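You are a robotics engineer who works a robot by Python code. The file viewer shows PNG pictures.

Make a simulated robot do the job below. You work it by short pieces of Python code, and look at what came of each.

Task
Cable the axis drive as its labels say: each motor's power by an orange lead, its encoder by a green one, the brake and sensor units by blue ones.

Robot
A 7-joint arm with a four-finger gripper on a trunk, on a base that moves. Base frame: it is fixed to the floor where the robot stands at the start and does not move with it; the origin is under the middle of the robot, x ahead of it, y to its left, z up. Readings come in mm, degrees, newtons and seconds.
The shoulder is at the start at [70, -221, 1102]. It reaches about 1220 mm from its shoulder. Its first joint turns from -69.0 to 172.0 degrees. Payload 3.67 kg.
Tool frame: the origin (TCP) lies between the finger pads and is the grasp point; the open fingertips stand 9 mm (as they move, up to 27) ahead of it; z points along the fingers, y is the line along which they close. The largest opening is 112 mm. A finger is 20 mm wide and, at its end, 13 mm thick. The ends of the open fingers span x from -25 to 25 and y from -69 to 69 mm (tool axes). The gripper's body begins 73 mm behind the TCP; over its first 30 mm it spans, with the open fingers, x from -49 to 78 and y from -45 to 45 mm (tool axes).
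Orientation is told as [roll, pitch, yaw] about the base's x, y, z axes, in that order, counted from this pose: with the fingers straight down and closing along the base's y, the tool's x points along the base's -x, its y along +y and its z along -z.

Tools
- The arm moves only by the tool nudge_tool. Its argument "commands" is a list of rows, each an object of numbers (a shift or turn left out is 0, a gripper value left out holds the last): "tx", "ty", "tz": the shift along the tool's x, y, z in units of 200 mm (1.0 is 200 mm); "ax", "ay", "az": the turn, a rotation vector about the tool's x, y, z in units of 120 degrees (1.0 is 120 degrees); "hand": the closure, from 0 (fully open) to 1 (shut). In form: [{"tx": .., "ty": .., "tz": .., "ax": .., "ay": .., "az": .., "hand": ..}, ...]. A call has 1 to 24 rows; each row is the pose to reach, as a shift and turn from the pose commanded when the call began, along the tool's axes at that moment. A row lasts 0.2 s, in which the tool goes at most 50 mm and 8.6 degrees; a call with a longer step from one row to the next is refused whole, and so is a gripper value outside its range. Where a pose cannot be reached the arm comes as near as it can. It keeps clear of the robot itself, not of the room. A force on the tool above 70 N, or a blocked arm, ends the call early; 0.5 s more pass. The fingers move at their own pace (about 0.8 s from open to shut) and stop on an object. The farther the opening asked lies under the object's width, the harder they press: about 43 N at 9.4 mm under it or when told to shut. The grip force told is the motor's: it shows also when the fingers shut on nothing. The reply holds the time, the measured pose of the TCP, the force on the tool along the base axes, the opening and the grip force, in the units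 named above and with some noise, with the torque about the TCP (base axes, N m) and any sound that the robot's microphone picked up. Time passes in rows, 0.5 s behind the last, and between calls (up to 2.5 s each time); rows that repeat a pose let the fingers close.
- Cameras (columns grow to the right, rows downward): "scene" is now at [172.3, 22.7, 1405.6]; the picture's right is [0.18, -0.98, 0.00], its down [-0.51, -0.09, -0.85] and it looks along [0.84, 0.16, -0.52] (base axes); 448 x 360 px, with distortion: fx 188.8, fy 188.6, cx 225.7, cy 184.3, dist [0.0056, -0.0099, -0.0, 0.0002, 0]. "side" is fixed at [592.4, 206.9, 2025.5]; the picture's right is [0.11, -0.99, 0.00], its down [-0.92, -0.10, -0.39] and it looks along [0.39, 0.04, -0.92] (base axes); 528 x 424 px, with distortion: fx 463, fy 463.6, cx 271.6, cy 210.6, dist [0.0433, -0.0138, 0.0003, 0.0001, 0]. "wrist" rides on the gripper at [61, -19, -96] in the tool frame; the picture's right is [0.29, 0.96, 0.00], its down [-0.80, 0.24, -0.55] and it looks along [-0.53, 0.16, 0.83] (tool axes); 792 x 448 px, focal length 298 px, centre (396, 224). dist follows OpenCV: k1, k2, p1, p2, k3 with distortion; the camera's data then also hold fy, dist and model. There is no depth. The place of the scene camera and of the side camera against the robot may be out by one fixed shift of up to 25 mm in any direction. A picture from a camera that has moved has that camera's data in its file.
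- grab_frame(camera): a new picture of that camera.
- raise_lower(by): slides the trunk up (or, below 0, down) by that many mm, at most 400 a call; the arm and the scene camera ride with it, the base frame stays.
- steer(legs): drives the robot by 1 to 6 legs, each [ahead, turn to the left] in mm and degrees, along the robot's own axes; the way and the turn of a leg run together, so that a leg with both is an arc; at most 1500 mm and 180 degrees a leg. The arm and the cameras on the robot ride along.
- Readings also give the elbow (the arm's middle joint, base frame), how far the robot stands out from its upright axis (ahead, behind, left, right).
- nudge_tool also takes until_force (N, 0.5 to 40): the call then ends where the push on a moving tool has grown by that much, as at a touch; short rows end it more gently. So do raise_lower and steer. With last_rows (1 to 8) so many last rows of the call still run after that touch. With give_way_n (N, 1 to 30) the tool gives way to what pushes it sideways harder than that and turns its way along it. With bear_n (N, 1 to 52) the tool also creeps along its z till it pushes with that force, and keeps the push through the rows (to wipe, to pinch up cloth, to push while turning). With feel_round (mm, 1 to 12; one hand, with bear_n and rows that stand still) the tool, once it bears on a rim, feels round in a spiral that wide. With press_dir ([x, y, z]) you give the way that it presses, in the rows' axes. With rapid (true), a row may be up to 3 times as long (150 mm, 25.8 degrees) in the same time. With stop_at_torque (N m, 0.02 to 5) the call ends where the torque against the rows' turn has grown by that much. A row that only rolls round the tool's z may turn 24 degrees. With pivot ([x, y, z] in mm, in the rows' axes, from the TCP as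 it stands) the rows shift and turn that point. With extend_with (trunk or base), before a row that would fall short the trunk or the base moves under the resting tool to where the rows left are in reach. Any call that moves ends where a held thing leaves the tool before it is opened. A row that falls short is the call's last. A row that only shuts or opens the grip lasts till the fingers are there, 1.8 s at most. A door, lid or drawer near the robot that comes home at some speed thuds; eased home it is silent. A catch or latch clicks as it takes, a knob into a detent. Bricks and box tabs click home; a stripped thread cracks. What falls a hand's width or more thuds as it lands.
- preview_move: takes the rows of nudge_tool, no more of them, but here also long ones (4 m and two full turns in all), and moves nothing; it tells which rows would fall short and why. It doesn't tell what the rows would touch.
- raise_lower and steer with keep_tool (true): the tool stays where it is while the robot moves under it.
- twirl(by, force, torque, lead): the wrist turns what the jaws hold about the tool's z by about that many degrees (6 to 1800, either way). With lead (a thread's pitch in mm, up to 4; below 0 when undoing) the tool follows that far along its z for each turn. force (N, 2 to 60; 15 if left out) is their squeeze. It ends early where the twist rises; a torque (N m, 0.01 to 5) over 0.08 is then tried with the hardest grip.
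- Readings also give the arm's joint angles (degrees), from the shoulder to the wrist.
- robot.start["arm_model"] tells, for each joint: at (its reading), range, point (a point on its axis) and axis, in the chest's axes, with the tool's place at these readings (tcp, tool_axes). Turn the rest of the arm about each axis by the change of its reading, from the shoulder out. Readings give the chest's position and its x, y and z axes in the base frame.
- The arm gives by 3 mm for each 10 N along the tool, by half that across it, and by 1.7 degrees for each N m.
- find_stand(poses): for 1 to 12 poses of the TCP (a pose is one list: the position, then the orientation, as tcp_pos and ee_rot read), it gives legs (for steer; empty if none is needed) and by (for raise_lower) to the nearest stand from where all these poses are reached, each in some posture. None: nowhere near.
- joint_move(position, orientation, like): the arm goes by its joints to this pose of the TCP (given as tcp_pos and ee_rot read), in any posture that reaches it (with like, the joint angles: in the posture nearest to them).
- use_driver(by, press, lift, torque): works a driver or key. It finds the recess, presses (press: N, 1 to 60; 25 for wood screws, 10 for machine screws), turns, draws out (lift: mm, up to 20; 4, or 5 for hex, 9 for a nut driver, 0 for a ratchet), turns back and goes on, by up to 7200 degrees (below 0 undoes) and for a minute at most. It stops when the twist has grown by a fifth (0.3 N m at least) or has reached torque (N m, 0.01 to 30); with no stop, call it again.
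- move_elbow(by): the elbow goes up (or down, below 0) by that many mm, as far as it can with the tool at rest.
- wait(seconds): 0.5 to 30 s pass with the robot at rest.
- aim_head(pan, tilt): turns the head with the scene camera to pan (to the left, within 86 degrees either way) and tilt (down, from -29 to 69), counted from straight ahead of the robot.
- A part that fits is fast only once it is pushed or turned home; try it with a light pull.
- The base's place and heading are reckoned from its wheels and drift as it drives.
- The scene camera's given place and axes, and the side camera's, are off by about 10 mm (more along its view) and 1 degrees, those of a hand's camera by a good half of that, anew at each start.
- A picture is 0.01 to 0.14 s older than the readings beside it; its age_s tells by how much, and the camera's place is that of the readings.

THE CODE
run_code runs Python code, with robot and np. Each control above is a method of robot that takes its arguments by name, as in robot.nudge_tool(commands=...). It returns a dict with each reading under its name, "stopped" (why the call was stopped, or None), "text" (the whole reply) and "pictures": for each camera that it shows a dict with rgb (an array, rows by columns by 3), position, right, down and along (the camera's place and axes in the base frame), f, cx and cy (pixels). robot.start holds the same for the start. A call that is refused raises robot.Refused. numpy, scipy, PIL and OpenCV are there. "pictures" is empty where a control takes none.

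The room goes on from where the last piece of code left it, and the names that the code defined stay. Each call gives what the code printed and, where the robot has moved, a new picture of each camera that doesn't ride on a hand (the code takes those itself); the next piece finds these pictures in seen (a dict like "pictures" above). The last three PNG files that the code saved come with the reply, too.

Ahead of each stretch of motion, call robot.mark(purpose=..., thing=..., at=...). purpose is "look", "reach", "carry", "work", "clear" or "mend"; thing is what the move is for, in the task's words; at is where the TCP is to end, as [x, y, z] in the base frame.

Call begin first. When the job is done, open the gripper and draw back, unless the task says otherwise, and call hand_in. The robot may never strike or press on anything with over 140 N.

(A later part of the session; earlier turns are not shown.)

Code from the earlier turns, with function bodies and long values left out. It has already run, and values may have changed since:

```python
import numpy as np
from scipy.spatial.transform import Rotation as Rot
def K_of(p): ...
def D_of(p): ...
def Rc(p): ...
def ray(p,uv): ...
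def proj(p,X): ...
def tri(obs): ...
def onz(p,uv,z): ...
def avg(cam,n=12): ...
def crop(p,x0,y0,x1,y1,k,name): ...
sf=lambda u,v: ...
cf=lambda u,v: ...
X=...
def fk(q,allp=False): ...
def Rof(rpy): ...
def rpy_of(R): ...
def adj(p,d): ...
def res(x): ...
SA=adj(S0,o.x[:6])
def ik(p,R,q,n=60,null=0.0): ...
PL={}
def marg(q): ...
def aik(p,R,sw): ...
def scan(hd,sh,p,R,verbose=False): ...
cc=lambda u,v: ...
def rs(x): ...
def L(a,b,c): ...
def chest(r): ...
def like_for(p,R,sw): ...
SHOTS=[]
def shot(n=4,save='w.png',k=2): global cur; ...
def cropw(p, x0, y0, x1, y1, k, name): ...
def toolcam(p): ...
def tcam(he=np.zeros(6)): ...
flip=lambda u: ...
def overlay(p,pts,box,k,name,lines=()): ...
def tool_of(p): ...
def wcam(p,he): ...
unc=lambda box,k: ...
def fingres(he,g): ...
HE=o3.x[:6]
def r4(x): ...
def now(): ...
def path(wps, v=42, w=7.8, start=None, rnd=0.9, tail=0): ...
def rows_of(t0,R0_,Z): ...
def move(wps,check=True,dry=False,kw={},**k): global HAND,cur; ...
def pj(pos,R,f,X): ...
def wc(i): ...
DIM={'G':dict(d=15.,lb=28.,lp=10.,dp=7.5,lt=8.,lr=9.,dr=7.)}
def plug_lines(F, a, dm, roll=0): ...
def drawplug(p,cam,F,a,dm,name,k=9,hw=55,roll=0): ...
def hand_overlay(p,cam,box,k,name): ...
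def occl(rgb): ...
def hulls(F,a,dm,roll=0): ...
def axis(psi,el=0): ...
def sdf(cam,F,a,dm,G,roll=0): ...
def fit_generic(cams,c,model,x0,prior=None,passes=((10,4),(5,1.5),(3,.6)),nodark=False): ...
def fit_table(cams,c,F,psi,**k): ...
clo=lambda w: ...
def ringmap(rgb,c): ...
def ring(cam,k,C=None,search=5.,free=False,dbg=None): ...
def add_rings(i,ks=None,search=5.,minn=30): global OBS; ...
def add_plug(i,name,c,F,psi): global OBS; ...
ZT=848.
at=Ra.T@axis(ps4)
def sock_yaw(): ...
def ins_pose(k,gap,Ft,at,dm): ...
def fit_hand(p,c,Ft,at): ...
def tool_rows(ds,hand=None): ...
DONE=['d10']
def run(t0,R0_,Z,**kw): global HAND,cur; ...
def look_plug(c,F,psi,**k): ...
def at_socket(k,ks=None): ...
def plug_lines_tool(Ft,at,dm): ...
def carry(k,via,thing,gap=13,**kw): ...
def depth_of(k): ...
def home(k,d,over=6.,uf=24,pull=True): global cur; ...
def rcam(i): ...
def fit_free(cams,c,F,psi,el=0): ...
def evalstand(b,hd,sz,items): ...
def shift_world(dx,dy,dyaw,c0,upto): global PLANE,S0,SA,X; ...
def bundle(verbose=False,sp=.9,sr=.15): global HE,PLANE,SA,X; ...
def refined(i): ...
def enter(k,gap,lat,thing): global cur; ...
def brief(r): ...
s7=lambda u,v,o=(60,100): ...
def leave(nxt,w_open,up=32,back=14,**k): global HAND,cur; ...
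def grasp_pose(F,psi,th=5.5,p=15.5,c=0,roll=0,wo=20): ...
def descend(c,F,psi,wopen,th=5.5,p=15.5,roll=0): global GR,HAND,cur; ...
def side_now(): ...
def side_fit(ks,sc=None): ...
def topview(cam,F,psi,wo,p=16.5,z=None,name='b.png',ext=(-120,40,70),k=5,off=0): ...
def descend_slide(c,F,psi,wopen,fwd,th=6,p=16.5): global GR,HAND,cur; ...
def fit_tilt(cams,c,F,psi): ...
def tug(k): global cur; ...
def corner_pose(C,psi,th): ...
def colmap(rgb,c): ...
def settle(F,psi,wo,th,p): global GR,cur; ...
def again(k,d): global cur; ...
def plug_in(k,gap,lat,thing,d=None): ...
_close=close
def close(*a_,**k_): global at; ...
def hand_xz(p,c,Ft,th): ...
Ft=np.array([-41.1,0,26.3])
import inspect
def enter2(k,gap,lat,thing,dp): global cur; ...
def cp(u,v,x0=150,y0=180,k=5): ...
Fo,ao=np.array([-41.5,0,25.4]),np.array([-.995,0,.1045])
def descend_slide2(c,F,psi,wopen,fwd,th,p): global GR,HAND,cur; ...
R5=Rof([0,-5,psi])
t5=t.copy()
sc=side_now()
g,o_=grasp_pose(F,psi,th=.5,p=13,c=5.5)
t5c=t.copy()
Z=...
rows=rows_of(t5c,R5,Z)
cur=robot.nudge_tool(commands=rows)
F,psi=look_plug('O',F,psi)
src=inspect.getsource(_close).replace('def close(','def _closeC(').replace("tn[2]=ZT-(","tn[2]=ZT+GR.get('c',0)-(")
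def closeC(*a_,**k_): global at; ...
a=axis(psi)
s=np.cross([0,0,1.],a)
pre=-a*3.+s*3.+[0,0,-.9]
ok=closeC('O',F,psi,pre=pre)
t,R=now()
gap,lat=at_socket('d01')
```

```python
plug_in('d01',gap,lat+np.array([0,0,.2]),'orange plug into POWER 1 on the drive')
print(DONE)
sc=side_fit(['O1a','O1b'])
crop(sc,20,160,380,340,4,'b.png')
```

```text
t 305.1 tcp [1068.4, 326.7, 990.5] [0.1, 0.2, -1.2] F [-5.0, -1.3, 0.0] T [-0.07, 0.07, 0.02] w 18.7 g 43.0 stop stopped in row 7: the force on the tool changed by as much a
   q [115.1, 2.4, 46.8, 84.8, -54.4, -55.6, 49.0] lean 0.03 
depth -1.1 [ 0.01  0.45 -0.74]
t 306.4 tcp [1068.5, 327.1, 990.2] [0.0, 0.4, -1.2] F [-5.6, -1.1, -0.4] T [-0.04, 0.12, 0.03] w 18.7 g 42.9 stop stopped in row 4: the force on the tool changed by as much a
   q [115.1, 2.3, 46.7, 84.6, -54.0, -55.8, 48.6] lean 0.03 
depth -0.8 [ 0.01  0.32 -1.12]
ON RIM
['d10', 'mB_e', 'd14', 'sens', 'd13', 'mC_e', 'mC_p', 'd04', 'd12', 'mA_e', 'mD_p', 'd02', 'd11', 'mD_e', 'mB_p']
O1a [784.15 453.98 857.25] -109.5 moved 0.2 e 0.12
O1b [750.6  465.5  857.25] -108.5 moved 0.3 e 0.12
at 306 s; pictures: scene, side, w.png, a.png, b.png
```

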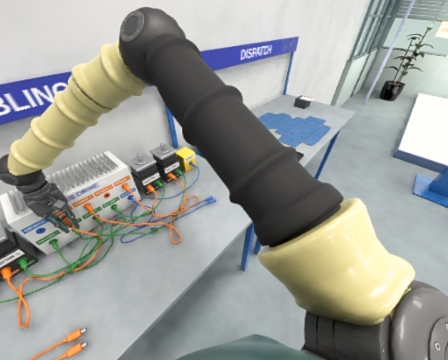

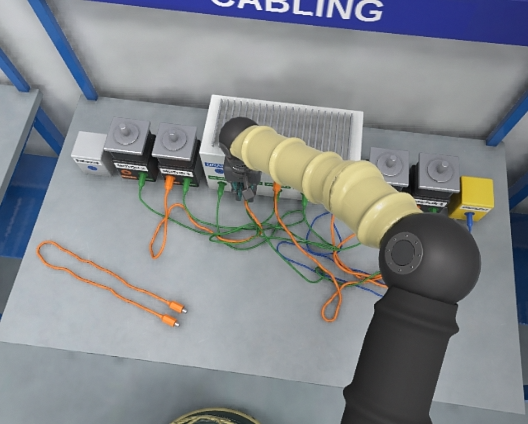

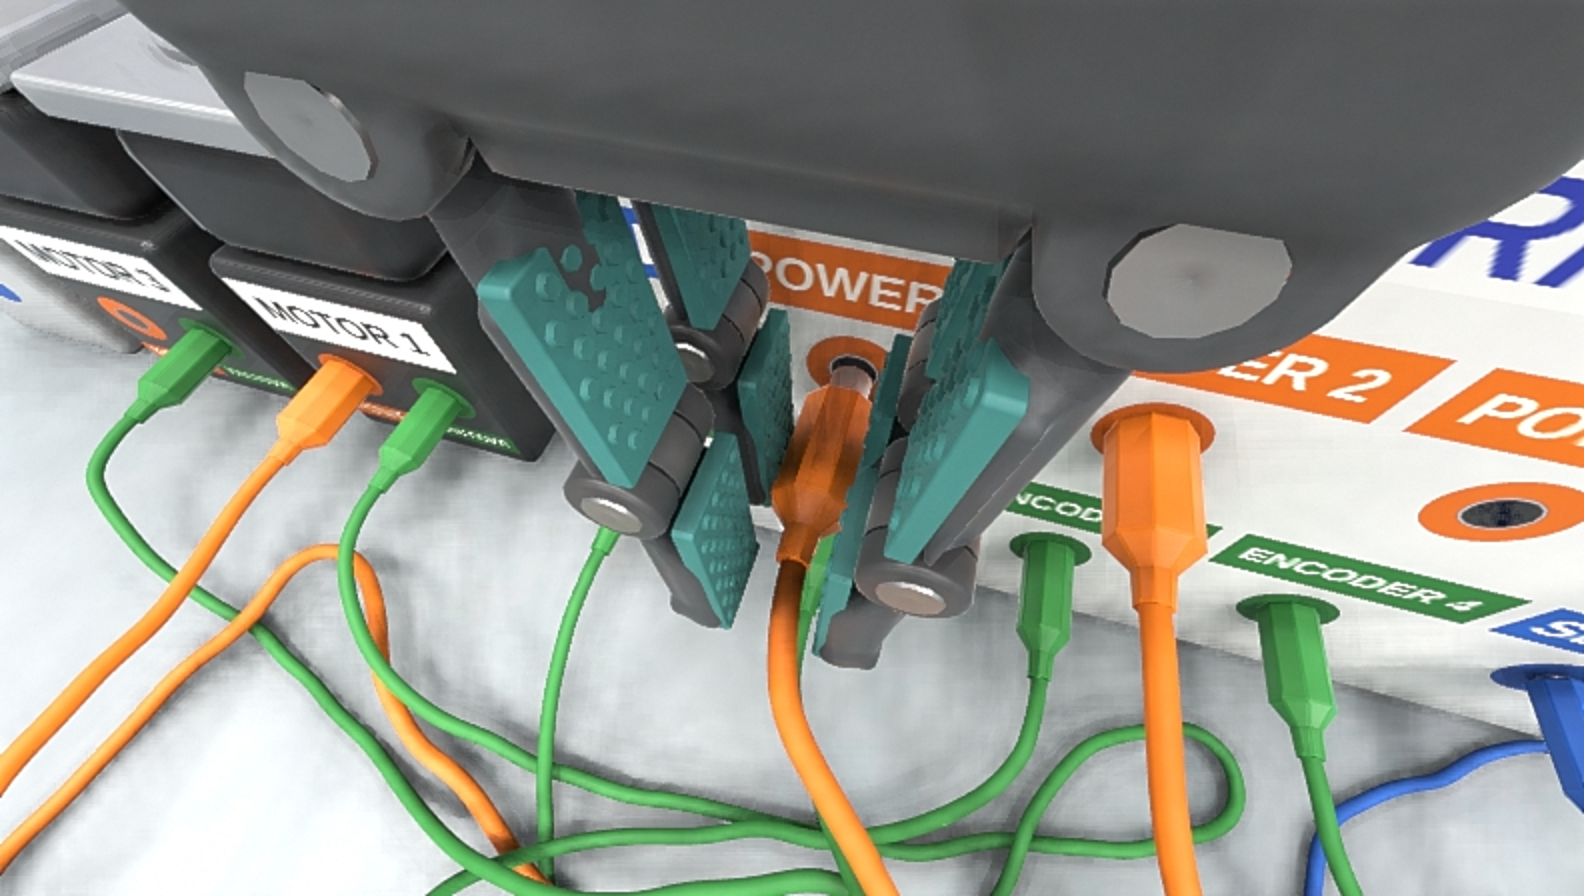

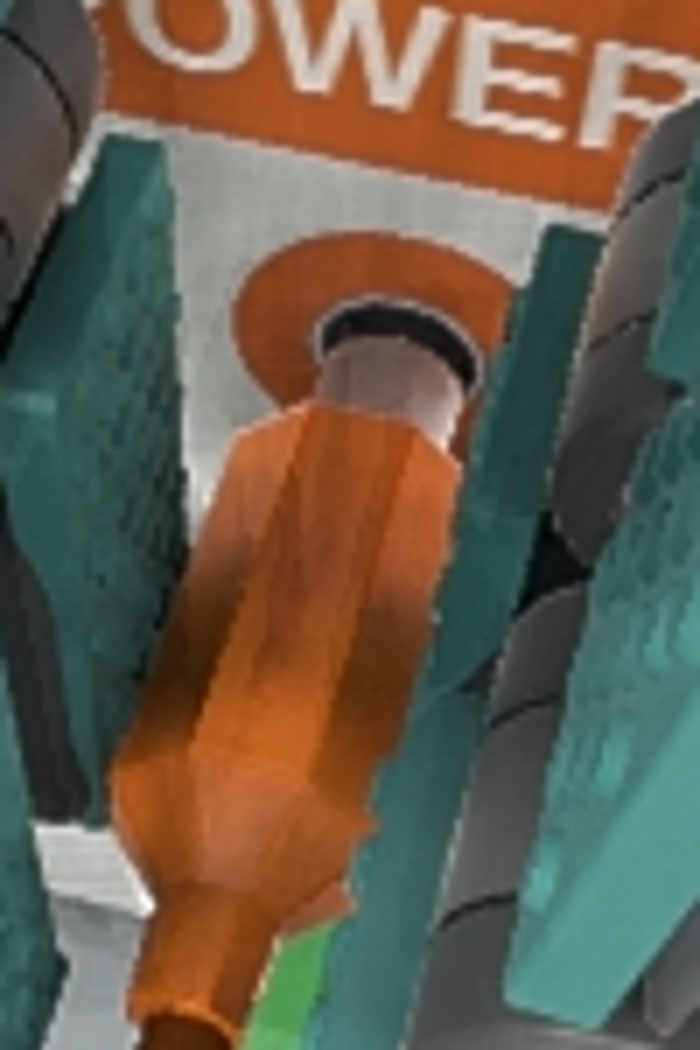

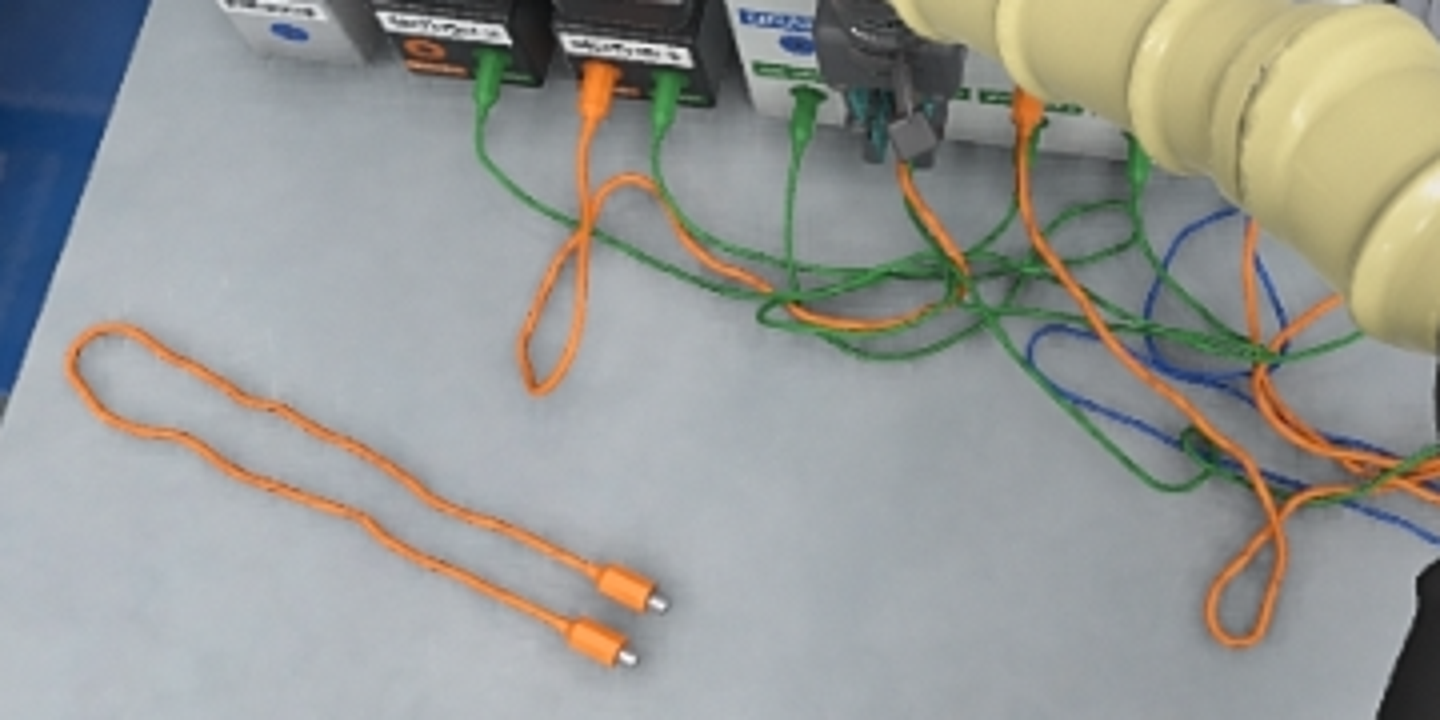

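```python
gap,lat=at_socket('d01')
# in-hand check: fit the plug in the tool frame with free height and tilt
ct=tcam(HE);cam=dict(ct,rgb=SHOTS[-1]['rgb'] if 'rgb' in SHOTS[-1] else None)
print(SHOTS[-1].keys(), DIM['O'])
```

```text
{'mA_p': 30, 'mB_p': 31, 'mB_e': 39, 'd01': 44, 'd02': 64, 'd03': 65, 'd12': 39, 'd13': 50, 'd14': 31}
BA 33.8 395 he [-5.09  4.05 -2.77 -0.31  0.68  0.19] yaw -1.3 E [-4.12  2.31  0.42] last D [-0.43  0.52 -0.07 -0.02  0.01  0.01] res 0.18
d01 [1115.45  325.31  966.06] gap 1.0 lat [-0.01 -0.36  1.93] axis [ 1.   -0.02 -0.02]
dict_keys(['position', 'right', 'down', 'along', 'f', 'cx', 'cy', 'age_s', 'rgb', 'tcp', 'R', 'width']) {'d': 18.5, 'lb': 30.0, 'lp': 11.0, 'dp': 10.5, 'lt': 5.5, 'lr': 8.0, 'dr': 8.8}
at 306 s; pictures: w.png, a.png
```

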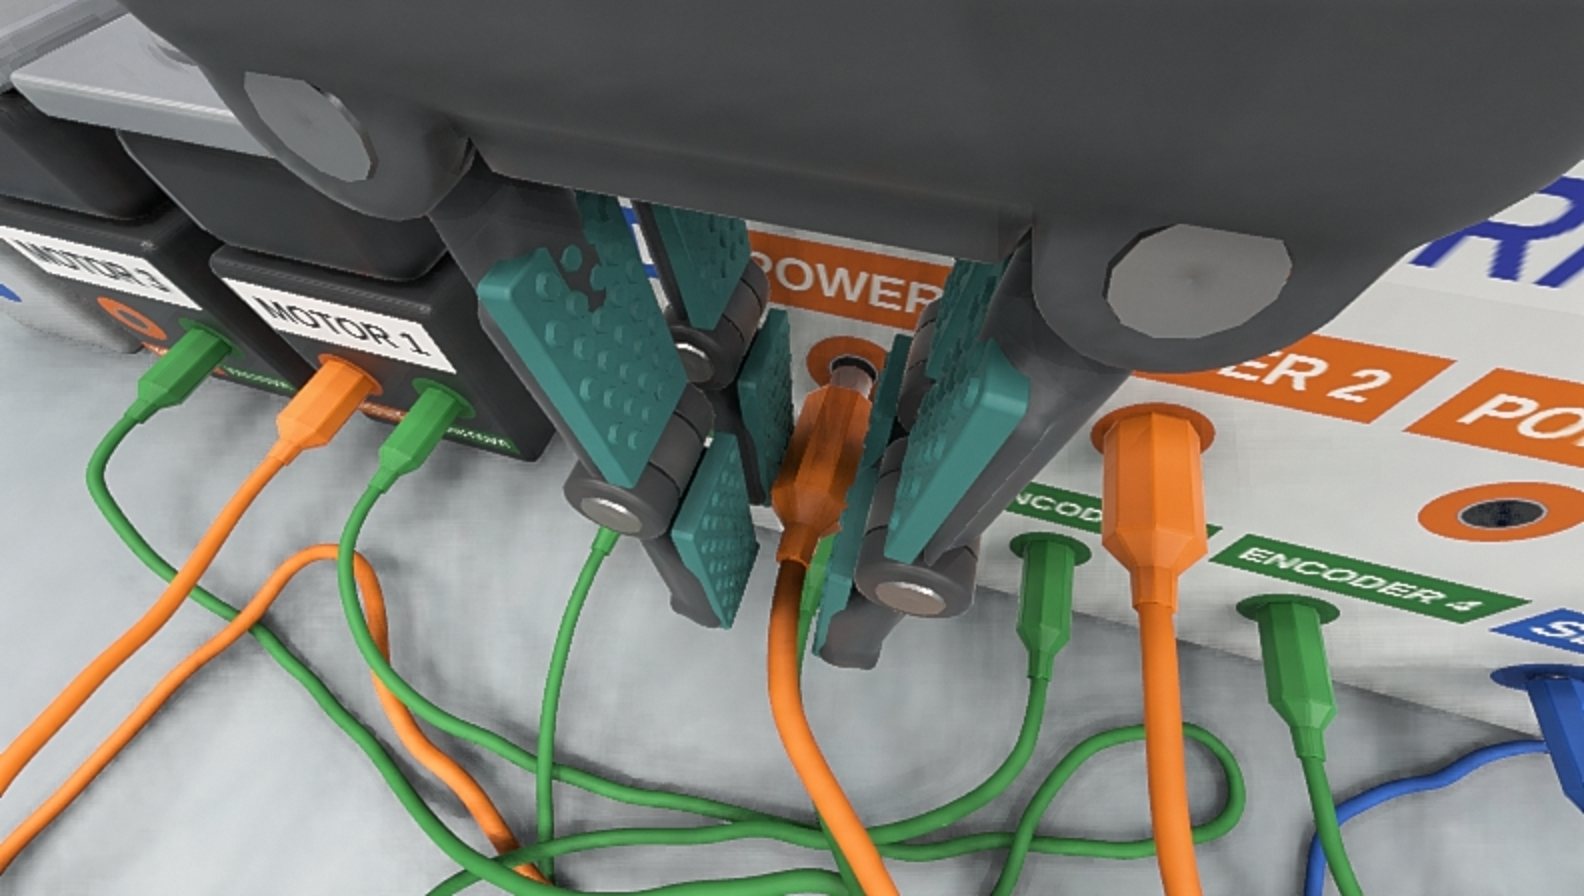

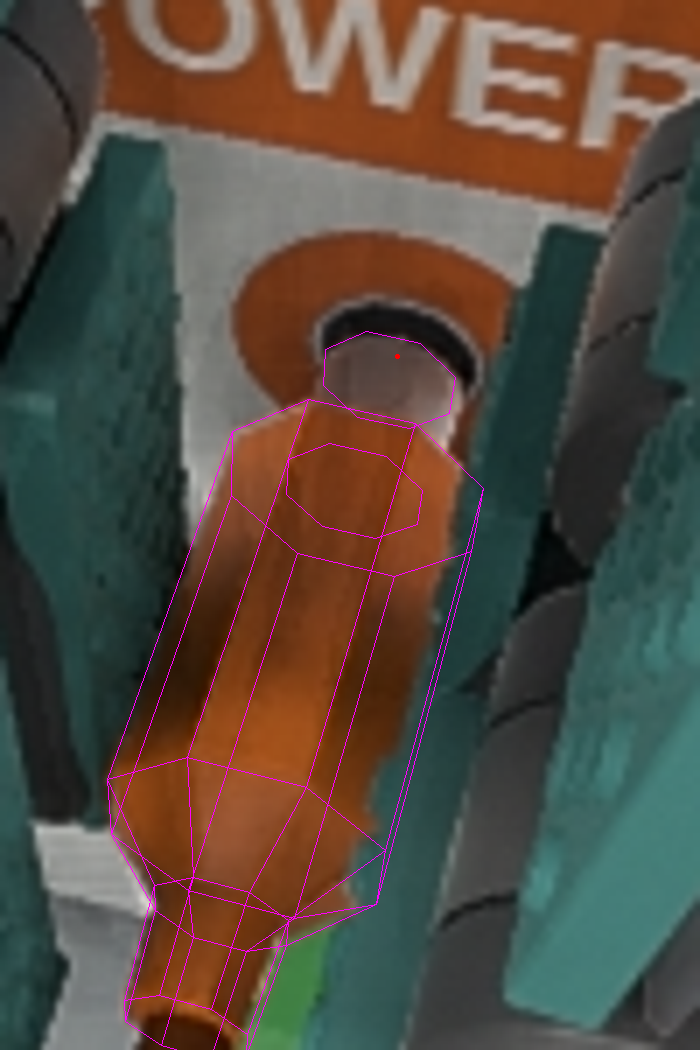

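```python
Ft=Ft+np.array([-.8,0,.9])
n_=axis(sock_yaw());R=now()[1];up=np.array([0,-.4,2.6])
robot.mark(purpose='work',thing='orange plug into POWER 1 on the drive',at=[1080.,326.,992.])
cur=robot.nudge_tool(commands=tool_rows([R.T@(n_*-2.8+up*.4),R.T@(n_*-2.8+up)]));brief(cur)
cur=robot.nudge_tool(commands=tool_rows([R.T@(n_*s) for s in np.arange(1.3,12,1.6)]),until_force=9);brief(cur)
d,l,R=depth_of('d01');print(d,l)
plug_in('d01',0,0,'',d=d)
```

```text
t 307.1 tcp [1067.2, 326.2, 991.2] [0.1, -0.4, -1.2] F [-0.2, -2.5, 0.0] T [-0.05, -0.02, 0.04] w 18.7 g 43.3 stop 
   q [115.7, 2.3, 46.4, 85.5, -54.6, -54.9, 49.4] lean 0.01 
t 308.9 tcp [1074.6, 325.8, 991.4] [0.1, 0.3, -1.0] F [-9.5, -0.3, -0.9] T [-0.04, 0.22, 0.02] w 18.6 g 42.2 stop 
   q [114.9, 2.1, 46.7, 83.5, -53.7, -56.1, 47.7] lean 0.03 
5.566050929573579 [-0.   -0.1  -0.03]
t 310.4 tcp [1080.1, 325.3, 992.9] [0.1, 0.7, -1.3] F [-24.5, -3.3, 2.4] T [-0.09, 0.33, -0.05] w 18.6 g 42.8 stop 
   q [114.4, 1.7, 46.7, 82.0, -53.0, -56.9, 46.8] lean 0.12 ['heard: snap']
depth 10.7 [-0.   -0.09 -0.  ] snap True
t 311.1 tcp [1080.6, 325.9, 991.1] [0.2, -0.3, -1.1] F [3.9, -1.8, -3.1] T [-0.04, -0.01, 0.04] w 18.6 g 42.9 stop 
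   q [115.2, 1.9, 46.3, 83.3, -53.6, -55.5, 47.7] lean 0.05 
pull 3.9 depth 12.2
seated True
at 311 s; pictures: scene, side, a.png
```

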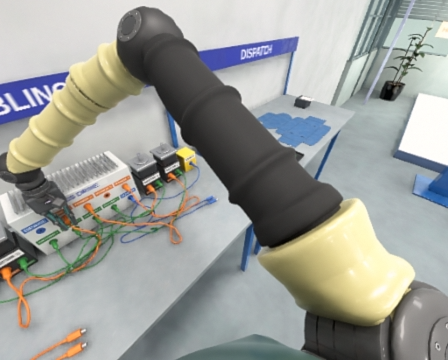

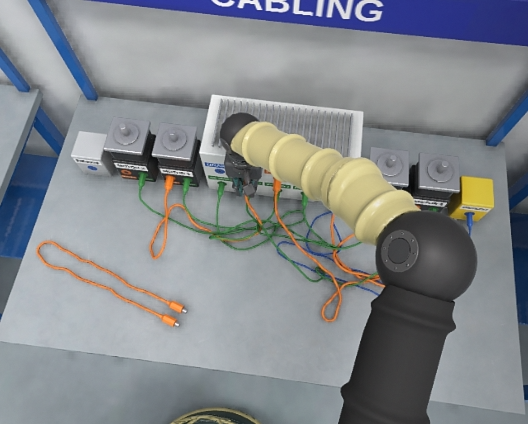

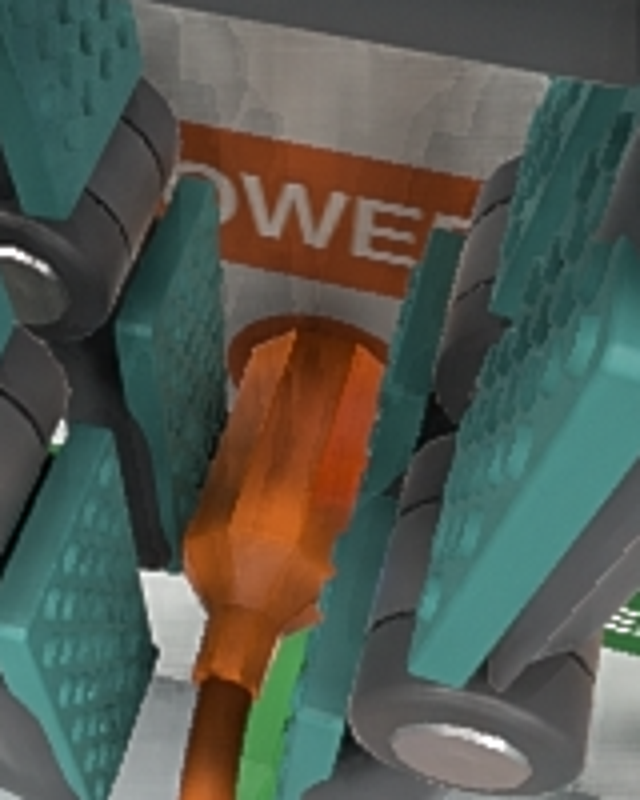

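```python
items={}
for k in ['O1a','O1b','B2a','B2b']:
    g,o_=grasp_pose(*PL[k],th=6,p=16.5);items[k]=(g,o_)
for k in ['mA_p','d03','d00','brakeU']:
    items[k]=ins_pose(k,-12,Fo,ao,DIM['O'])
print({k:v for k,v in cur.items() if k not in('pictures','text')})
c,A=chest(cur)
for hd in (-13,0,5,10,15,20,25):
    evalstand(c[:2],hd,c[2],items)
```

```text
{'stopped': None, 'time': 311.1, 'tcp_pos': [1080.6, 325.9, 991.1], 'ee_rot': [0.2, -0.3, -1.1], 'contact_force': [3.9, -1.8, -3.1], 'torque': [-0.04, -0.01, 0.04], 'width': 18.6, 'grasp_force': 42.9, 'joint angles': [115.2, 1.9, 46.3, 83.3, -53.6, -55.5, 47.7], 'elbow': [774.3, 50.5, 1465.0], "joints allow a turn about the tool's z of": [150.0, -230.0], 'trunk travel left (down, up)': [-715.0, 125.0], 'robot x, y, heading': [285.5, 381.4, -13.1], 'stands out': [849.0, 280.0, 300.0, 306.0], 'chest position': [287.3, 380.8, 1268.0], 'chest axes': [[0.9737, -0.2278, -0.0008], [0.2278, 0.9737, 0.0002], [0.0008, -0.0003, 1.0]], 'head pan, tilt': [-38.0, 42.1]}
[287.3 380.8] -13 1268.0 O1a:m16 s30 L16 e108 f475 | O1b:m15 s30 L7 e111 f438 | B2a:m37 s70 L369 e106 f691 | B2b:m33 s80 L340 e110 f663 | mA_p:m-1 s30 L-133 e55 f686 | d03:m45 s30 L239 e92 f784 | d00:m26 s30 L77 e84 f739 | brakeU:m-14 s30 L-213 e35 f668
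[287.3 380.8] 0 1268.0 O1a:m23 s30 L114 e115 f519 | O1b:m26 s30 L100 e117 f484 | B2a:m31 s70 L472 e112 f596 | B2b:m27 s70 L472 e116 f569 | mA_p:m15 s30 L-4 e67 f769 | d03:m42 s40 L347 e101 f758 | d00:m42 s30 L208 e93 f763 | brakeU:m4 s30 L-84 e52 f771
[287.3 380.8] 5 1268.0 O1a:m26 s30 L154 e117 f529 | O1b:m23 s40 L116 e120 f495 | B2a:m29 s80 L480 e114 f551 | B2b:m25 s70 L505 e118 f524 | mA_p:m21 s30 L47 e72 f791 | d03:m39 s40 L392 e104 f738 | d00:m46 s30 L258 e97 f762 | brakeU:m11 s30 L-31 e57 f801
[287.3 380.8] 10 1268.0 O1a:m23 s30 L193 e120 f535 | O1b:m21 s40 L153 e122 f503 | B2a:m27 s80 L514 e116 f502 | B2b:m24 s90 L484 e119 f476 | mA_p:m28 s30 L101 e76 f806 | d03:m37 s30 L452 e106 f712 | d00:m43 s40 L288 e100 f755 | brakeU:m17 s30 L23 e62 f824
[287.3 380.8] 15 1268.0 O1a:m21 s30 L233 e122 f536 | O1b:m18 s30 L214 e125 f506 | B2a:m26 s90 L520 e117 f449 | B2b:m22 s90 L516 e121 f424 | mA_p:m34 s30 L154 e80 f815 | d03:m34 s40 L473 e109 f680 | d00:m40 s40 L334 e103 f743 | brakeU:m24 s30 L79 e67 f842
[287.3 380.8] 20 1268.0 O1a:m18 s70 L157 e125 f534 | O1b:m16 s30 L252 e127 f506 | B2a:m25 s100 L527 e118 f393 | B2b:m21 s40 L617 e122 f369 | mA_p:m40 s30 L208 e83 f819 | d03:m32 s30 L525 e111 f644 | d00:m37 s30 L398 e106 f724 | brakeU:m31 s30 L135 e72 f852
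[287.3 380.8] 25 1268.0 O1a:m15 s30 L311 e128 f528 | O1b:m13 s50 L237 e130 f501 | B2a:m24 s100 L556 e119 f333 | B2b:m21 s100 L550 e122 f311 | mA_p:m47 s30 L261 e87 f816 | d03:m29 s100 L377 e114 f602 | d00:m34 s40 L421 e109 f700 | brakeU:m37 s30 L191 e76 f857
at 311 s; pictures: none, as the robot has not moved
```

```python
def qs(b,hd,sz,p,o_,sws=(60,70,80,90,100)):
    Rb=Rot.from_euler('z',hd,degrees=True).as_matrix();ch=np.array([b[0],b[1],sz])
    for sw in sws:
        s=aik(Rb.T@(p-ch),Rb.T@Rof(o_),sw);print('   ',sw,np.round(s[0]),'m',round(marg(s[0])))
for hd in (10,14,18):
    for k in ['O1a','O1b']:
        print(hd,k);qs(c[:2],hd,1262,*items[k],sws=(70,78,86,94))
for hd in (10,14,18):
    for k in ['B2b','B2a']:
        print(hd,k);qs(c[:2],hd,1262,*items[k],sws=(50,70,90))
```

```text
10 O1a
    70 [ 127.   -7.   29.  121.  -61.  -26. -157.] m 15
    78 [ 130.  -13.   25.  121.  -48.  -20. -167.] m 5
    86 [132. -19.  22. 121. -26. -16. 174.] m -2
    94 [135. -26.  18. 121.   3. -14. 147.] m -3
10 O1b
    70 [ 127.  -10.   31.  123.  -64.  -25. -151.] m 13
    78 [ 131.  -16.   28.  123.  -51.  -19. -161.] m 7
    86 [134. -22.  24. 123. -29. -14. 179.] m -7
    94 [137. -28.  21. 123.   5. -13. 148.] m -5
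14 O1a
    70 [ 127.   -4.   27.  123.  -64.  -25. -153.] m 19
    78 [ 130.  -10.   23.  123.  -51.  -19. -163.] m 9
    86 [132. -16.  19. 123. -29. -14. 177.] m -5
    94 [134. -23.  16. 123.   4. -13. 147.] m 0
14 O1b
    70 [ 127.   -7.   29.  125.  -67.  -24. -147.] m 16
    78 [ 130.  -13.   25.  125.  -55.  -18. -157.] m 10
    86 [ 133.  -19.   22.  125.  -32.  -13. -177.] m -5
    94 [136. -25.  19. 125.   6. -11. 147.] m -2
18 O1a
    70 [ 127.   -1.   25.  125.  -67.  -24. -149.] m 19
    78 [ 130.   -7.   21.  125.  -55.  -18. -159.] m 13
    86 [ 132.  -13.   17.  125.  -33.  -13. -179.] m -7
    94 [134. -20.  13. 125.   5. -11. 146.] m 3
18 O1b
    70 [ 127.   -3.   27.  127.  -71.  -24. -143.] m 17
    78 [ 130.  -10.   23.  127.  -59.  -17. -152.] m 13
    86 [ 133.  -16.   19.  127.  -36.  -11. -173.] m -1
    94 [135. -23.  16. 127.   7.  -9. 147.] m 0
10 B2b
    50 [157.  61. -21. 120. -89. -43. 149.] m 13
    70 [147.  45. -24. 120. -77. -25. 145.] m 23
    90 [138.  30. -29. 120. -36. -10. 112.] m 24
10 B2a
    50 [154.  60. -17. 117. -86. -43. 141.] m 16
    70 [145.  45. -22. 117. -72. -26. 135.] m 25
    90 [136.  30. -28. 117. -29. -12. 101.] m 27
14 B2b
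    50 [168.  62. -33. 121. -90. -43. 149.] m 2
    70 [152.  48. -31. 121. -79. -25. 146.] m 18
    90 [140.  34. -34. 121. -39.  -9. 114.] m 23
14 B2a
    50 [164.  62. -28. 118. -87. -43. 141.] m 6
    70 [150.  48. -29. 118. -74. -26. 136.] m 20
    90 [139.  34. -33. 118. -31. -11. 101.] m 26
18 B2b
    50 [ -1. 117. 135. 122. -91. -43. 148.] m 12
    70 [158.  50. -39. 122. -80. -25. 146.] m 12
    90 [144.  37. -40. 122. -43.  -9. 116.] m 22
18 B2a
    50 [ -5. 117. 139. 119. -88. -43. 141.] m 8
    70 [156.  50. -36. 119. -75. -25. 136.] m 14
    90 [142.  37. -38. 119. -33. -10. 102.] m 25
at 311 s; pictures: none, as the robot has not moved
```

```python
items['O1b']=grasp_pose(*PL['O1b'],th=3,p=14)
def best(b,hd,sz,p,o_,pos7=False):
    Rb=Rot.from_euler('z',hd,degrees=True).as_matrix();ch=np.array([b[0],b[1],sz]);bb=(-99,0,None)
    for sw in range(30,112,4):
        s=aik(Rb.T@(p-ch),Rb.T@Rof(o_),sw)
        if s is None:return bb
        if pos7 and s[0][6]<0:continue
        if marg(s[0])>bb[0]:bb=(marg(s[0]),sw,s[0])
    return bb
res=[]
for back in (0,60,120):
  for hd in (10,15,20,25):
    for sz in (1160,1210,1262,1320):
        hm=np.radians((hd-13)/2);b=c[:2]-back*np.array([np.cos(hm),np.sin(hm)])
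        m={k:best(b,hd,sz,*v,pos7=k[0] in'OB' and k[1] in '12') for k,v in items.items()}
        res.append((min(x[0] for x in m.values()),back,hd,sz,{k:(round(x[0]),x[1]) for k,x in m.items()}))
res.sort(key=lambda r:-r[0])
for r in res[:14]:print(r)
print()
for r in res:
    if r[1]==0:print(r)
```

```text
(np.float64(16.287454089446186), 120, 25, 1160, {'O1a': (17, 90), 'O1b': (16, 90), 'B2a': (33, 110), 'B2b': (31, 110), 'mA_p': (44, 30), 'd03': (31, 102), 'd00': (47, 30), 'brakeU': (34, 30)})
(np.float64(15.50795375693886), 120, 25, 1210, {'O1a': (17, 90), 'O1b': (16, 90), 'B2a': (36, 110), 'B2b': (32, 106), 'mA_p': (44, 30), 'd03': (34, 30), 'd00': (50, 30), 'brakeU': (33, 30)})
(np.float64(14.83409798173409), 120, 20, 1160, {'O1a': (15, 86), 'O1b': (15, 86), 'B2a': (35, 110), 'B2b': (32, 110), 'mA_p': (38, 30), 'd03': (37, 30), 'd00': (49, 34), 'brakeU': (27, 30)})
(np.float64(14.76156635502116), 120, 25, 1262, {'O1a': (16, 90), 'O1b': (15, 90), 'B2a': (38, 106), 'B2b': (34, 102), 'mA_p': (43, 30), 'd03': (41, 30), 'd00': (53, 34), 'brakeU': (32, 30)})
(np.float64(14.582027958407025), 60, 25, 1160, {'O1a': (16, 90), 'O1b': (15, 90), 'B2a': (28, 30), 'B2b': (24, 34), 'mA_p': (47, 30), 'd03': (28, 106), 'd00': (43, 30), 'brakeU': (37, 30)})
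(np.float64(14.029642657559663), 120, 25, 1320, {'O1a': (15, 90), 'O1b': (14, 90), 'B2a': (40, 106), 'B2b': (36, 94), 'mA_p': (42, 30), 'd03': (49, 30), 'd00': (55, 34), 'brakeU': (31, 30)})
(np.float64(13.42142102624058), 60, 25, 1210, {'O1a': (15, 90), 'O1b': (13, 90), 'B2a': (29, 34), 'B2b': (25, 34), 'mA_p': (46, 30), 'd03': (31, 102), 'd00': (43, 30), 'brakeU': (37, 30)})
(np.float64(13.288586167701425), 120, 15, 1160, {'O1a': (14, 86), 'O1b': (13, 86), 'B2a': (37, 110), 'B2b': (34, 110), 'mA_p': (31, 30), 'd03': (44, 30), 'd00': (49, 38), 'brakeU': (19, 30)})
(np.float64(12.120931820522912), 120, 20, 1210, {'O1a': (13, 90), 'O1b': (12, 90), 'B2a': (37, 110), 'B2b': (33, 106), 'mA_p': (37, 30), 'd03': (42, 30), 'd00': (52, 34), 'brakeU': (26, 30)})
(np.float64(11.94066954948957), 120, 15, 1210, {'O1a': (13, 86), 'O1b': (12, 86), 'B2a': (39, 110), 'B2b': (35, 106), 'mA_p': (31, 30), 'd03': (48, 30), 'd00': (53, 38), 'brakeU': (19, 30)})
(np.float64(11.71803481880545), 60, 25, 1262, {'O1a': (12, 90), 'O1b': (12, 90), 'B2a': (31, 34), 'B2b': (27, 98), 'mA_p': (46, 30), 'd03': (34, 98), 'd00': (44, 30), 'brakeU': (36, 30)})
(np.float64(11.58390246493957), 60, 20, 1160, {'O1a': (13, 90), 'O1b': (12, 90), 'B2a': (29, 106), 'B2b': (25, 102), 'mA_p': (40, 30), 'd03': (30, 30), 'd00': (47, 30), 'brakeU': (30, 30)})
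(np.float64(11.081464182557198), 120, 20, 1262, {'O1a': (12, 90), 'O1b': (11, 90), 'B2a': (39, 102), 'B2b': (35, 98), 'mA_p': (36, 30), 'd03': (48, 30), 'd00': (55, 34), 'brakeU': (25, 30)})
(np.float64(10.427038882006912), 120, 15, 1262, {'O1a': (12, 86), 'O1b': (10, 86), 'B2a': (41, 106), 'B2b': (37, 106), 'mA_p': (30, 30), 'd03': (53, 30), 'd00': (54, 34), 'brakeU': (18, 30)})

(np.float64(9.696950636048285), 0, 20, 1160, {'O1a': (11, 90), 'O1b': (10, 90), 'B2a': (22, 110), 'B2b': (19, 34), 'mA_p': (42, 30), 'd03': (24, 102), 'd00': (37, 34), 'brakeU': (33, 30)})
(np.float64(8.613196954870972), 0, 25, 1160, {'O1a': (13, 90), 'O1b': (9, 90), 'B2a': (22, 106), 'B2b': (18, 34), 'mA_p': (48, 30), 'd03': (25, 106), 'd00': (35, 34), 'brakeU': (39, 30)})
(np.float64(8.418489400870044), 0, 25, 1210, {'O1a': (9, 94), 'O1b': (8, 90), 'B2a': (23, 46), 'B2b': (19, 46), 'mA_p': (48, 30), 'd03': (28, 106), 'd00': (34, 38), 'brakeU': (39, 30)})
(np.float64(7.655932754251438), 0, 20, 1210, {'O1a': (9, 90), 'O1b': (8, 90), 'B2a': (23, 30), 'B2b': (20, 30), 'mA_p': (42, 30), 'd03': (27, 30), 'd00': (37, 38), 'brakeU': (32, 30)})
(np.float64(6.866929838292236), 0, 15, 1160, {'O1a': (8, 90), 'O1b': (7, 90), 'B2a': (23, 98), 'B2b': (20, 98), 'mA_p': (36, 30), 'd03': (31, 30), 'd00': (40, 34), 'brakeU': (26, 30)})
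(np.float64(5.866678641460197), 0, 25, 1262, {'O1a': (8, 94), 'O1b': (6, 94), 'B2a': (24, 30), 'B2b': (21, 38), 'mA_p': (47, 30), 'd03': (30, 102), 'd00': (35, 34), 'brakeU': (38, 30)})
(np.float64(4.856092651558299), 0, 10, 1160, {'O1a': (7, 86), 'O1b': (5, 86), 'B2a': (25, 94), 'B2b': (21, 90), 'mA_p': (30, 30), 'd03': (37, 30), 'd00': (43, 38), 'brakeU': (20, 30)})
(np.float64(4.522233151591706), 0, 15, 1210, {'O1a': (6, 90), 'O1b': (5, 90), 'B2a': (24, 90), 'B2b': (21, 90), 'mA_p': (35, 30), 'd03': (34, 30), 'd00': (40, 34), 'brakeU': (25, 30)})
(np.float64(4.387546244122831), 0, 25, 1320, {'O1a': (7, 94), 'O1b': (4, 94), 'B2a': (27, 46), 'B2b': (24, 94), 'mA_p': (46, 30), 'd03': (31, 30), 'd00': (36, 34), 'brakeU': (37, 30)})
(np.float64(2.359932557011007), 0, 20, 1262, {'O1a': (6, 90), 'O1b': (2, 94), 'B2a': (25, 34), 'B2b': (22, 30), 'mA_p': (41, 30), 'd03': (32, 30), 'd00': (37, 38), 'brakeU': (31, 30)})
(np.float64(2.283914722385873), 0, 15, 1262, {'O1a': (4, 90), 'O1b': (2, 90), 'B2a': (26, 90), 'B2b': (23, 30), 'mA_p': (34, 30), 'd03': (34, 30), 'd00': (40, 38), 'brakeU': (25, 30)})
(np.float64(1.4800117876473848), 0, 10, 1210, {'O1a': (3, 86), 'O1b': (1, 90), 'B2a': (26, 90), 'B2b': (22, 86), 'mA_p': (29, 30), 'd03': (37, 34), 'd00': (43, 42), 'brakeU': (19, 30)})
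(np.float64(0.5128731352642433), 0, 20, 1320, {'O1a': (3, 94), 'O1b': (1, 94), 'B2a': (28, 30), 'B2b': (24, 94), 'mA_p': (40, 30), 'd03': (33, 54), 'd00': (39, 30), 'brakeU': (30, 30)})
(np.float64(-1.0350398373156509), 0, 10, 1262, {'O1a': (1, 90), 'O1b': (-1, 90), 'B2a': (27, 78), 'B2b': (24, 74), 'mA_p': (28, 30), 'd03': (37, 38), 'd00': (44, 30), 'brakeU': (18, 30)})
(np.float64(-3.1763137244493294), 0, 15, 1320, {'O1a': (2, 90), 'O1b': (-3, 94), 'B2a': (29, 78), 'B2b': (25, 90), 'mA_p': (33, 30), 'd03': (35, 34), 'd00': (42, 34), 'brakeU': (23, 30)})
(np.float64(-3.5146862569967823), 0, 10, 1320, {'O1a': (-2, 90), 'O1b': (-4, 90), 'B2a': (30, 74), 'B2b': (27, 86), 'mA_p': (27, 30), 'd03': (38, 38), 'd00': (45, 30), 'brakeU': (17, 30)})
at 311 s; pictures: none, as the robot has not moved
```

```python
S=robot.grab_frame(camera='scene')['pictures']['scene']
crop(S,110,170,240,260,9,'a.png')
print(np.round(proj(S,PL['B2a'][0]),1),np.round(proj(S,PL['B2b'][0]),1),np.round(proj(S,X['d03']),1),np.round(proj(S,PL['O1a'][0]),1))
sc=side_now();crop(sc,260,200,450,340,6,'b.png')
```

```text
[210.7 200.6] [214.6 204.8] [108.  203.8] [ 85.8 338.4]
at 311 s; pictures: a.png, b.png
```

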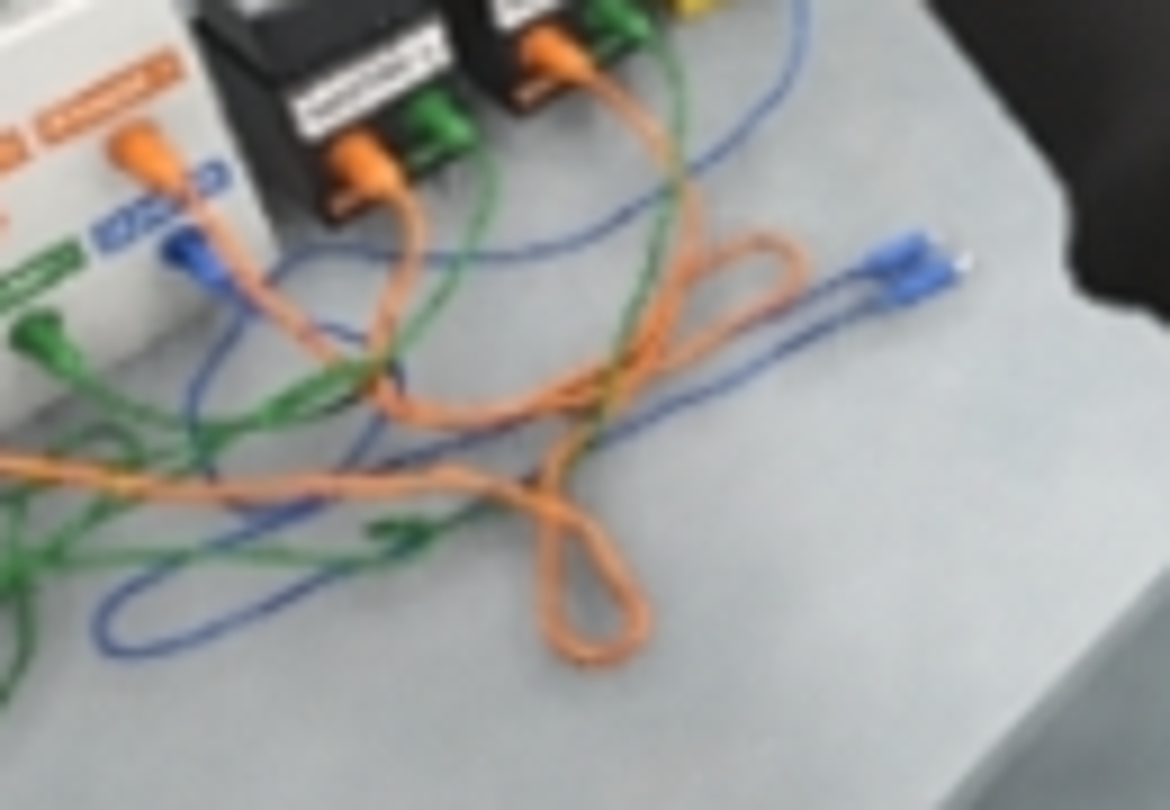

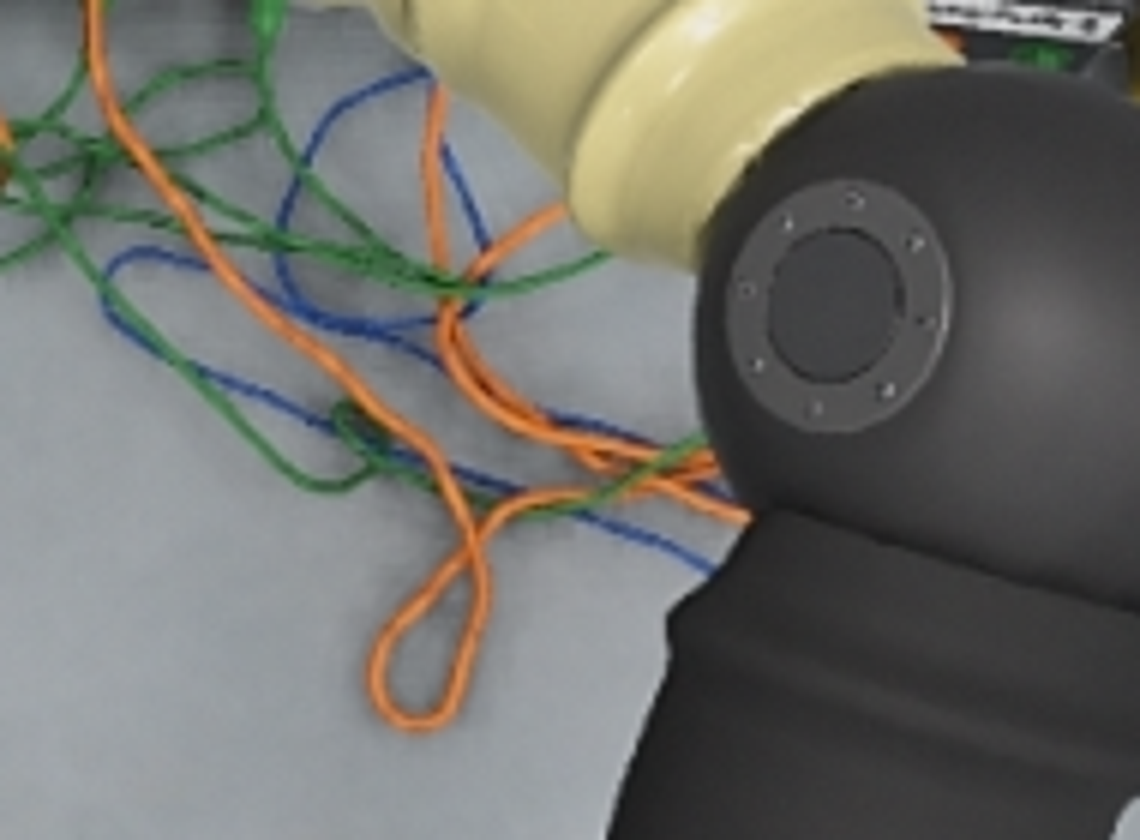

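```python
Pb=onz(S,proj(S,PL['B2a'][0])+np.array([3.3,3.1]),854.4);print(Pb,PL['B2b'])
F,psi=Pb,-105.
g,o_=grasp_pose(F,psi,th=5,p=14)
robot.mark(purpose='reach',thing='blue brake lead, first plug',at=[float(v) for v in g])
r_=leave([([1030,315,1045],[0,-2,-8],clo(28)),([900,130,1030],[0,-5,-50],clo(28)),([860,-75,965],[0,-5,-96],clo(21)),(g+[0,0,30],o_,clo(21))],28,v=42)
W=shot(1)
sc=side_now()
```

```text
[ 842.86 -169.28  854.4 ] (array([ 836.04, -165.86,  854.4 ]), np.float64(-107.70729160045374))
t 315.2 tcp [850.8, -131.2, 910.7] [0.1, -4.8, -105.3] F [1.0, -1.0, -0.1] T [-0.02, -0.01, 0.0] w 21.4 g 0.0 stop 
   q [131.6, 20.5, 0.4, 111.3, -48.3, -24.9, 121.7] lean 0.02
at 315 s; pictures: scene, side, w.png
```

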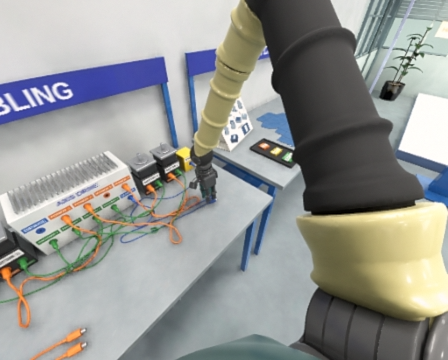

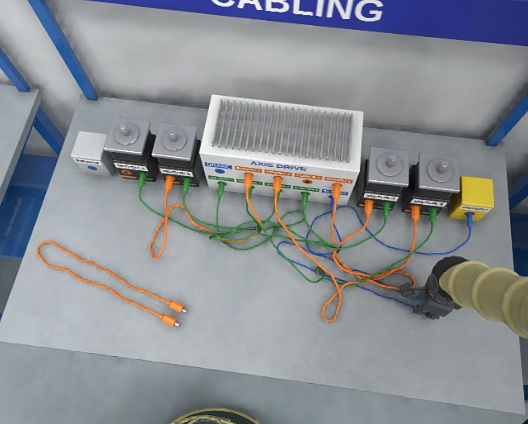

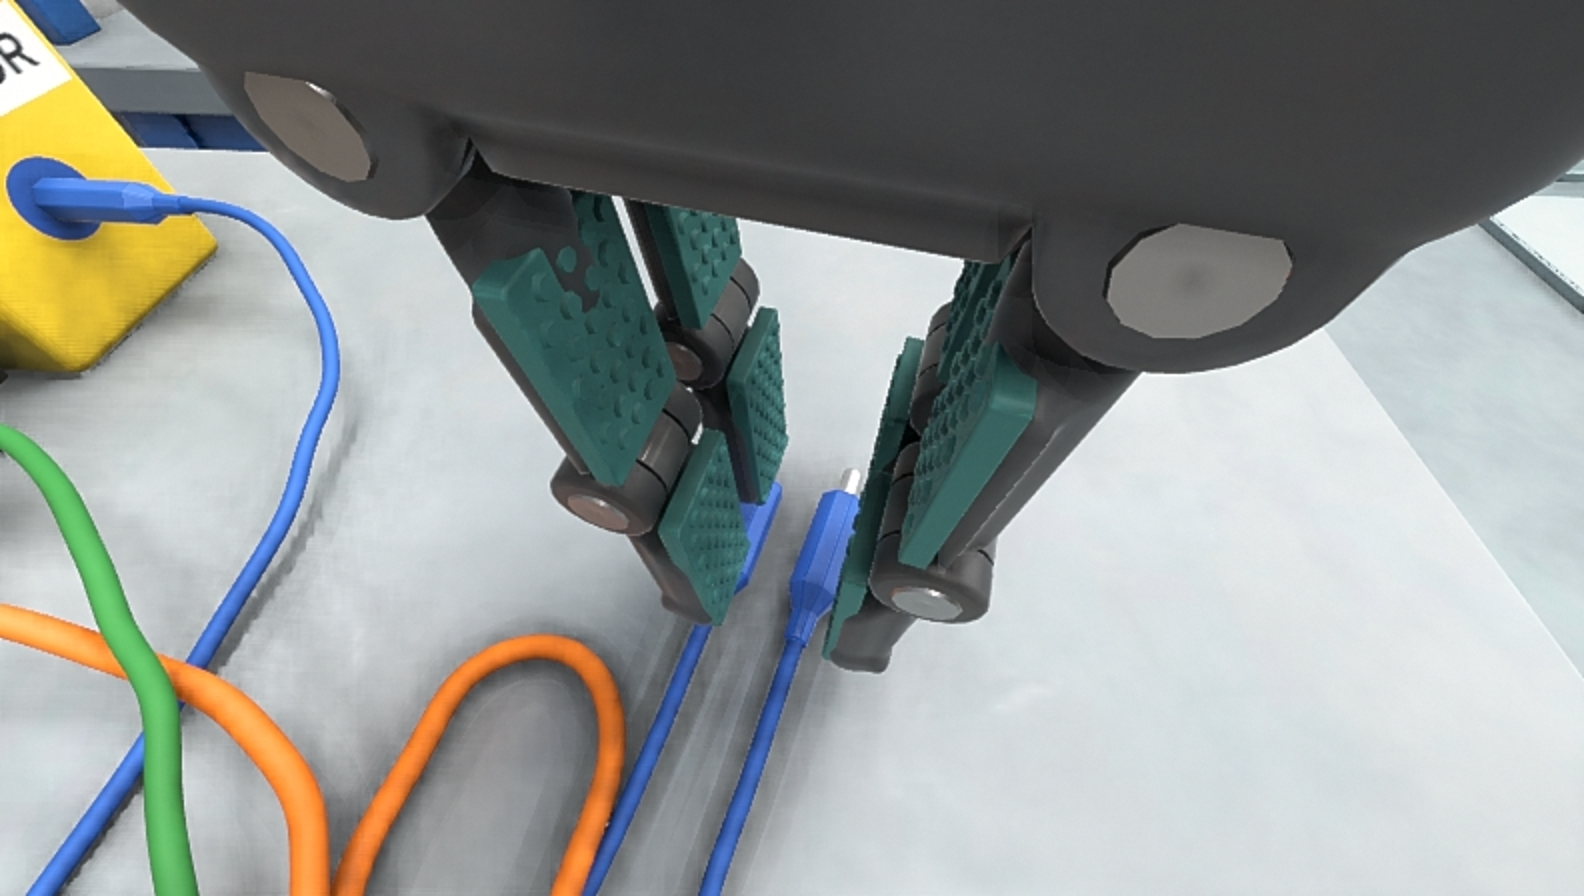

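```python
cam=wc(-1); print(proj(cam,F))
t,R=tool_of(SHOTS[-1])
F0=t+R@np.array([-22.,-4.,58.]);F0[2]=854.4;print(F0,proj(cam,F0))
```

```text
[379.3  206.67]
[ 839.47 -157.08  854.4 ] [373.24 189.15]
at 315 s; pictures: none, as the robot has not moved
```

```python
F0=onz(cam,np.array([791-841/2,447-507/2]),854.4);print(F0)
F,psi=look_plug('B',F0,-105.)
cam=wc(-1)
topview(cam,F,psi,20,p=14,z=ZT+6.4,k=7,ext=(-85,30,55))
print(fit_tilt([cam],'B',F,psi))
```

```text
[ 837.79 -160.1   854.4 ]
plug [ 837.57 -161.69  854.4 ] -107.8 fit 0.091 605 in tool [-27.02  -4.63  57.25]
(array([ 837.69, -161.21, -107.25,   -5.04]), np.float64(0.086))
at 315 s; pictures: w.png, a.png, b.png
```

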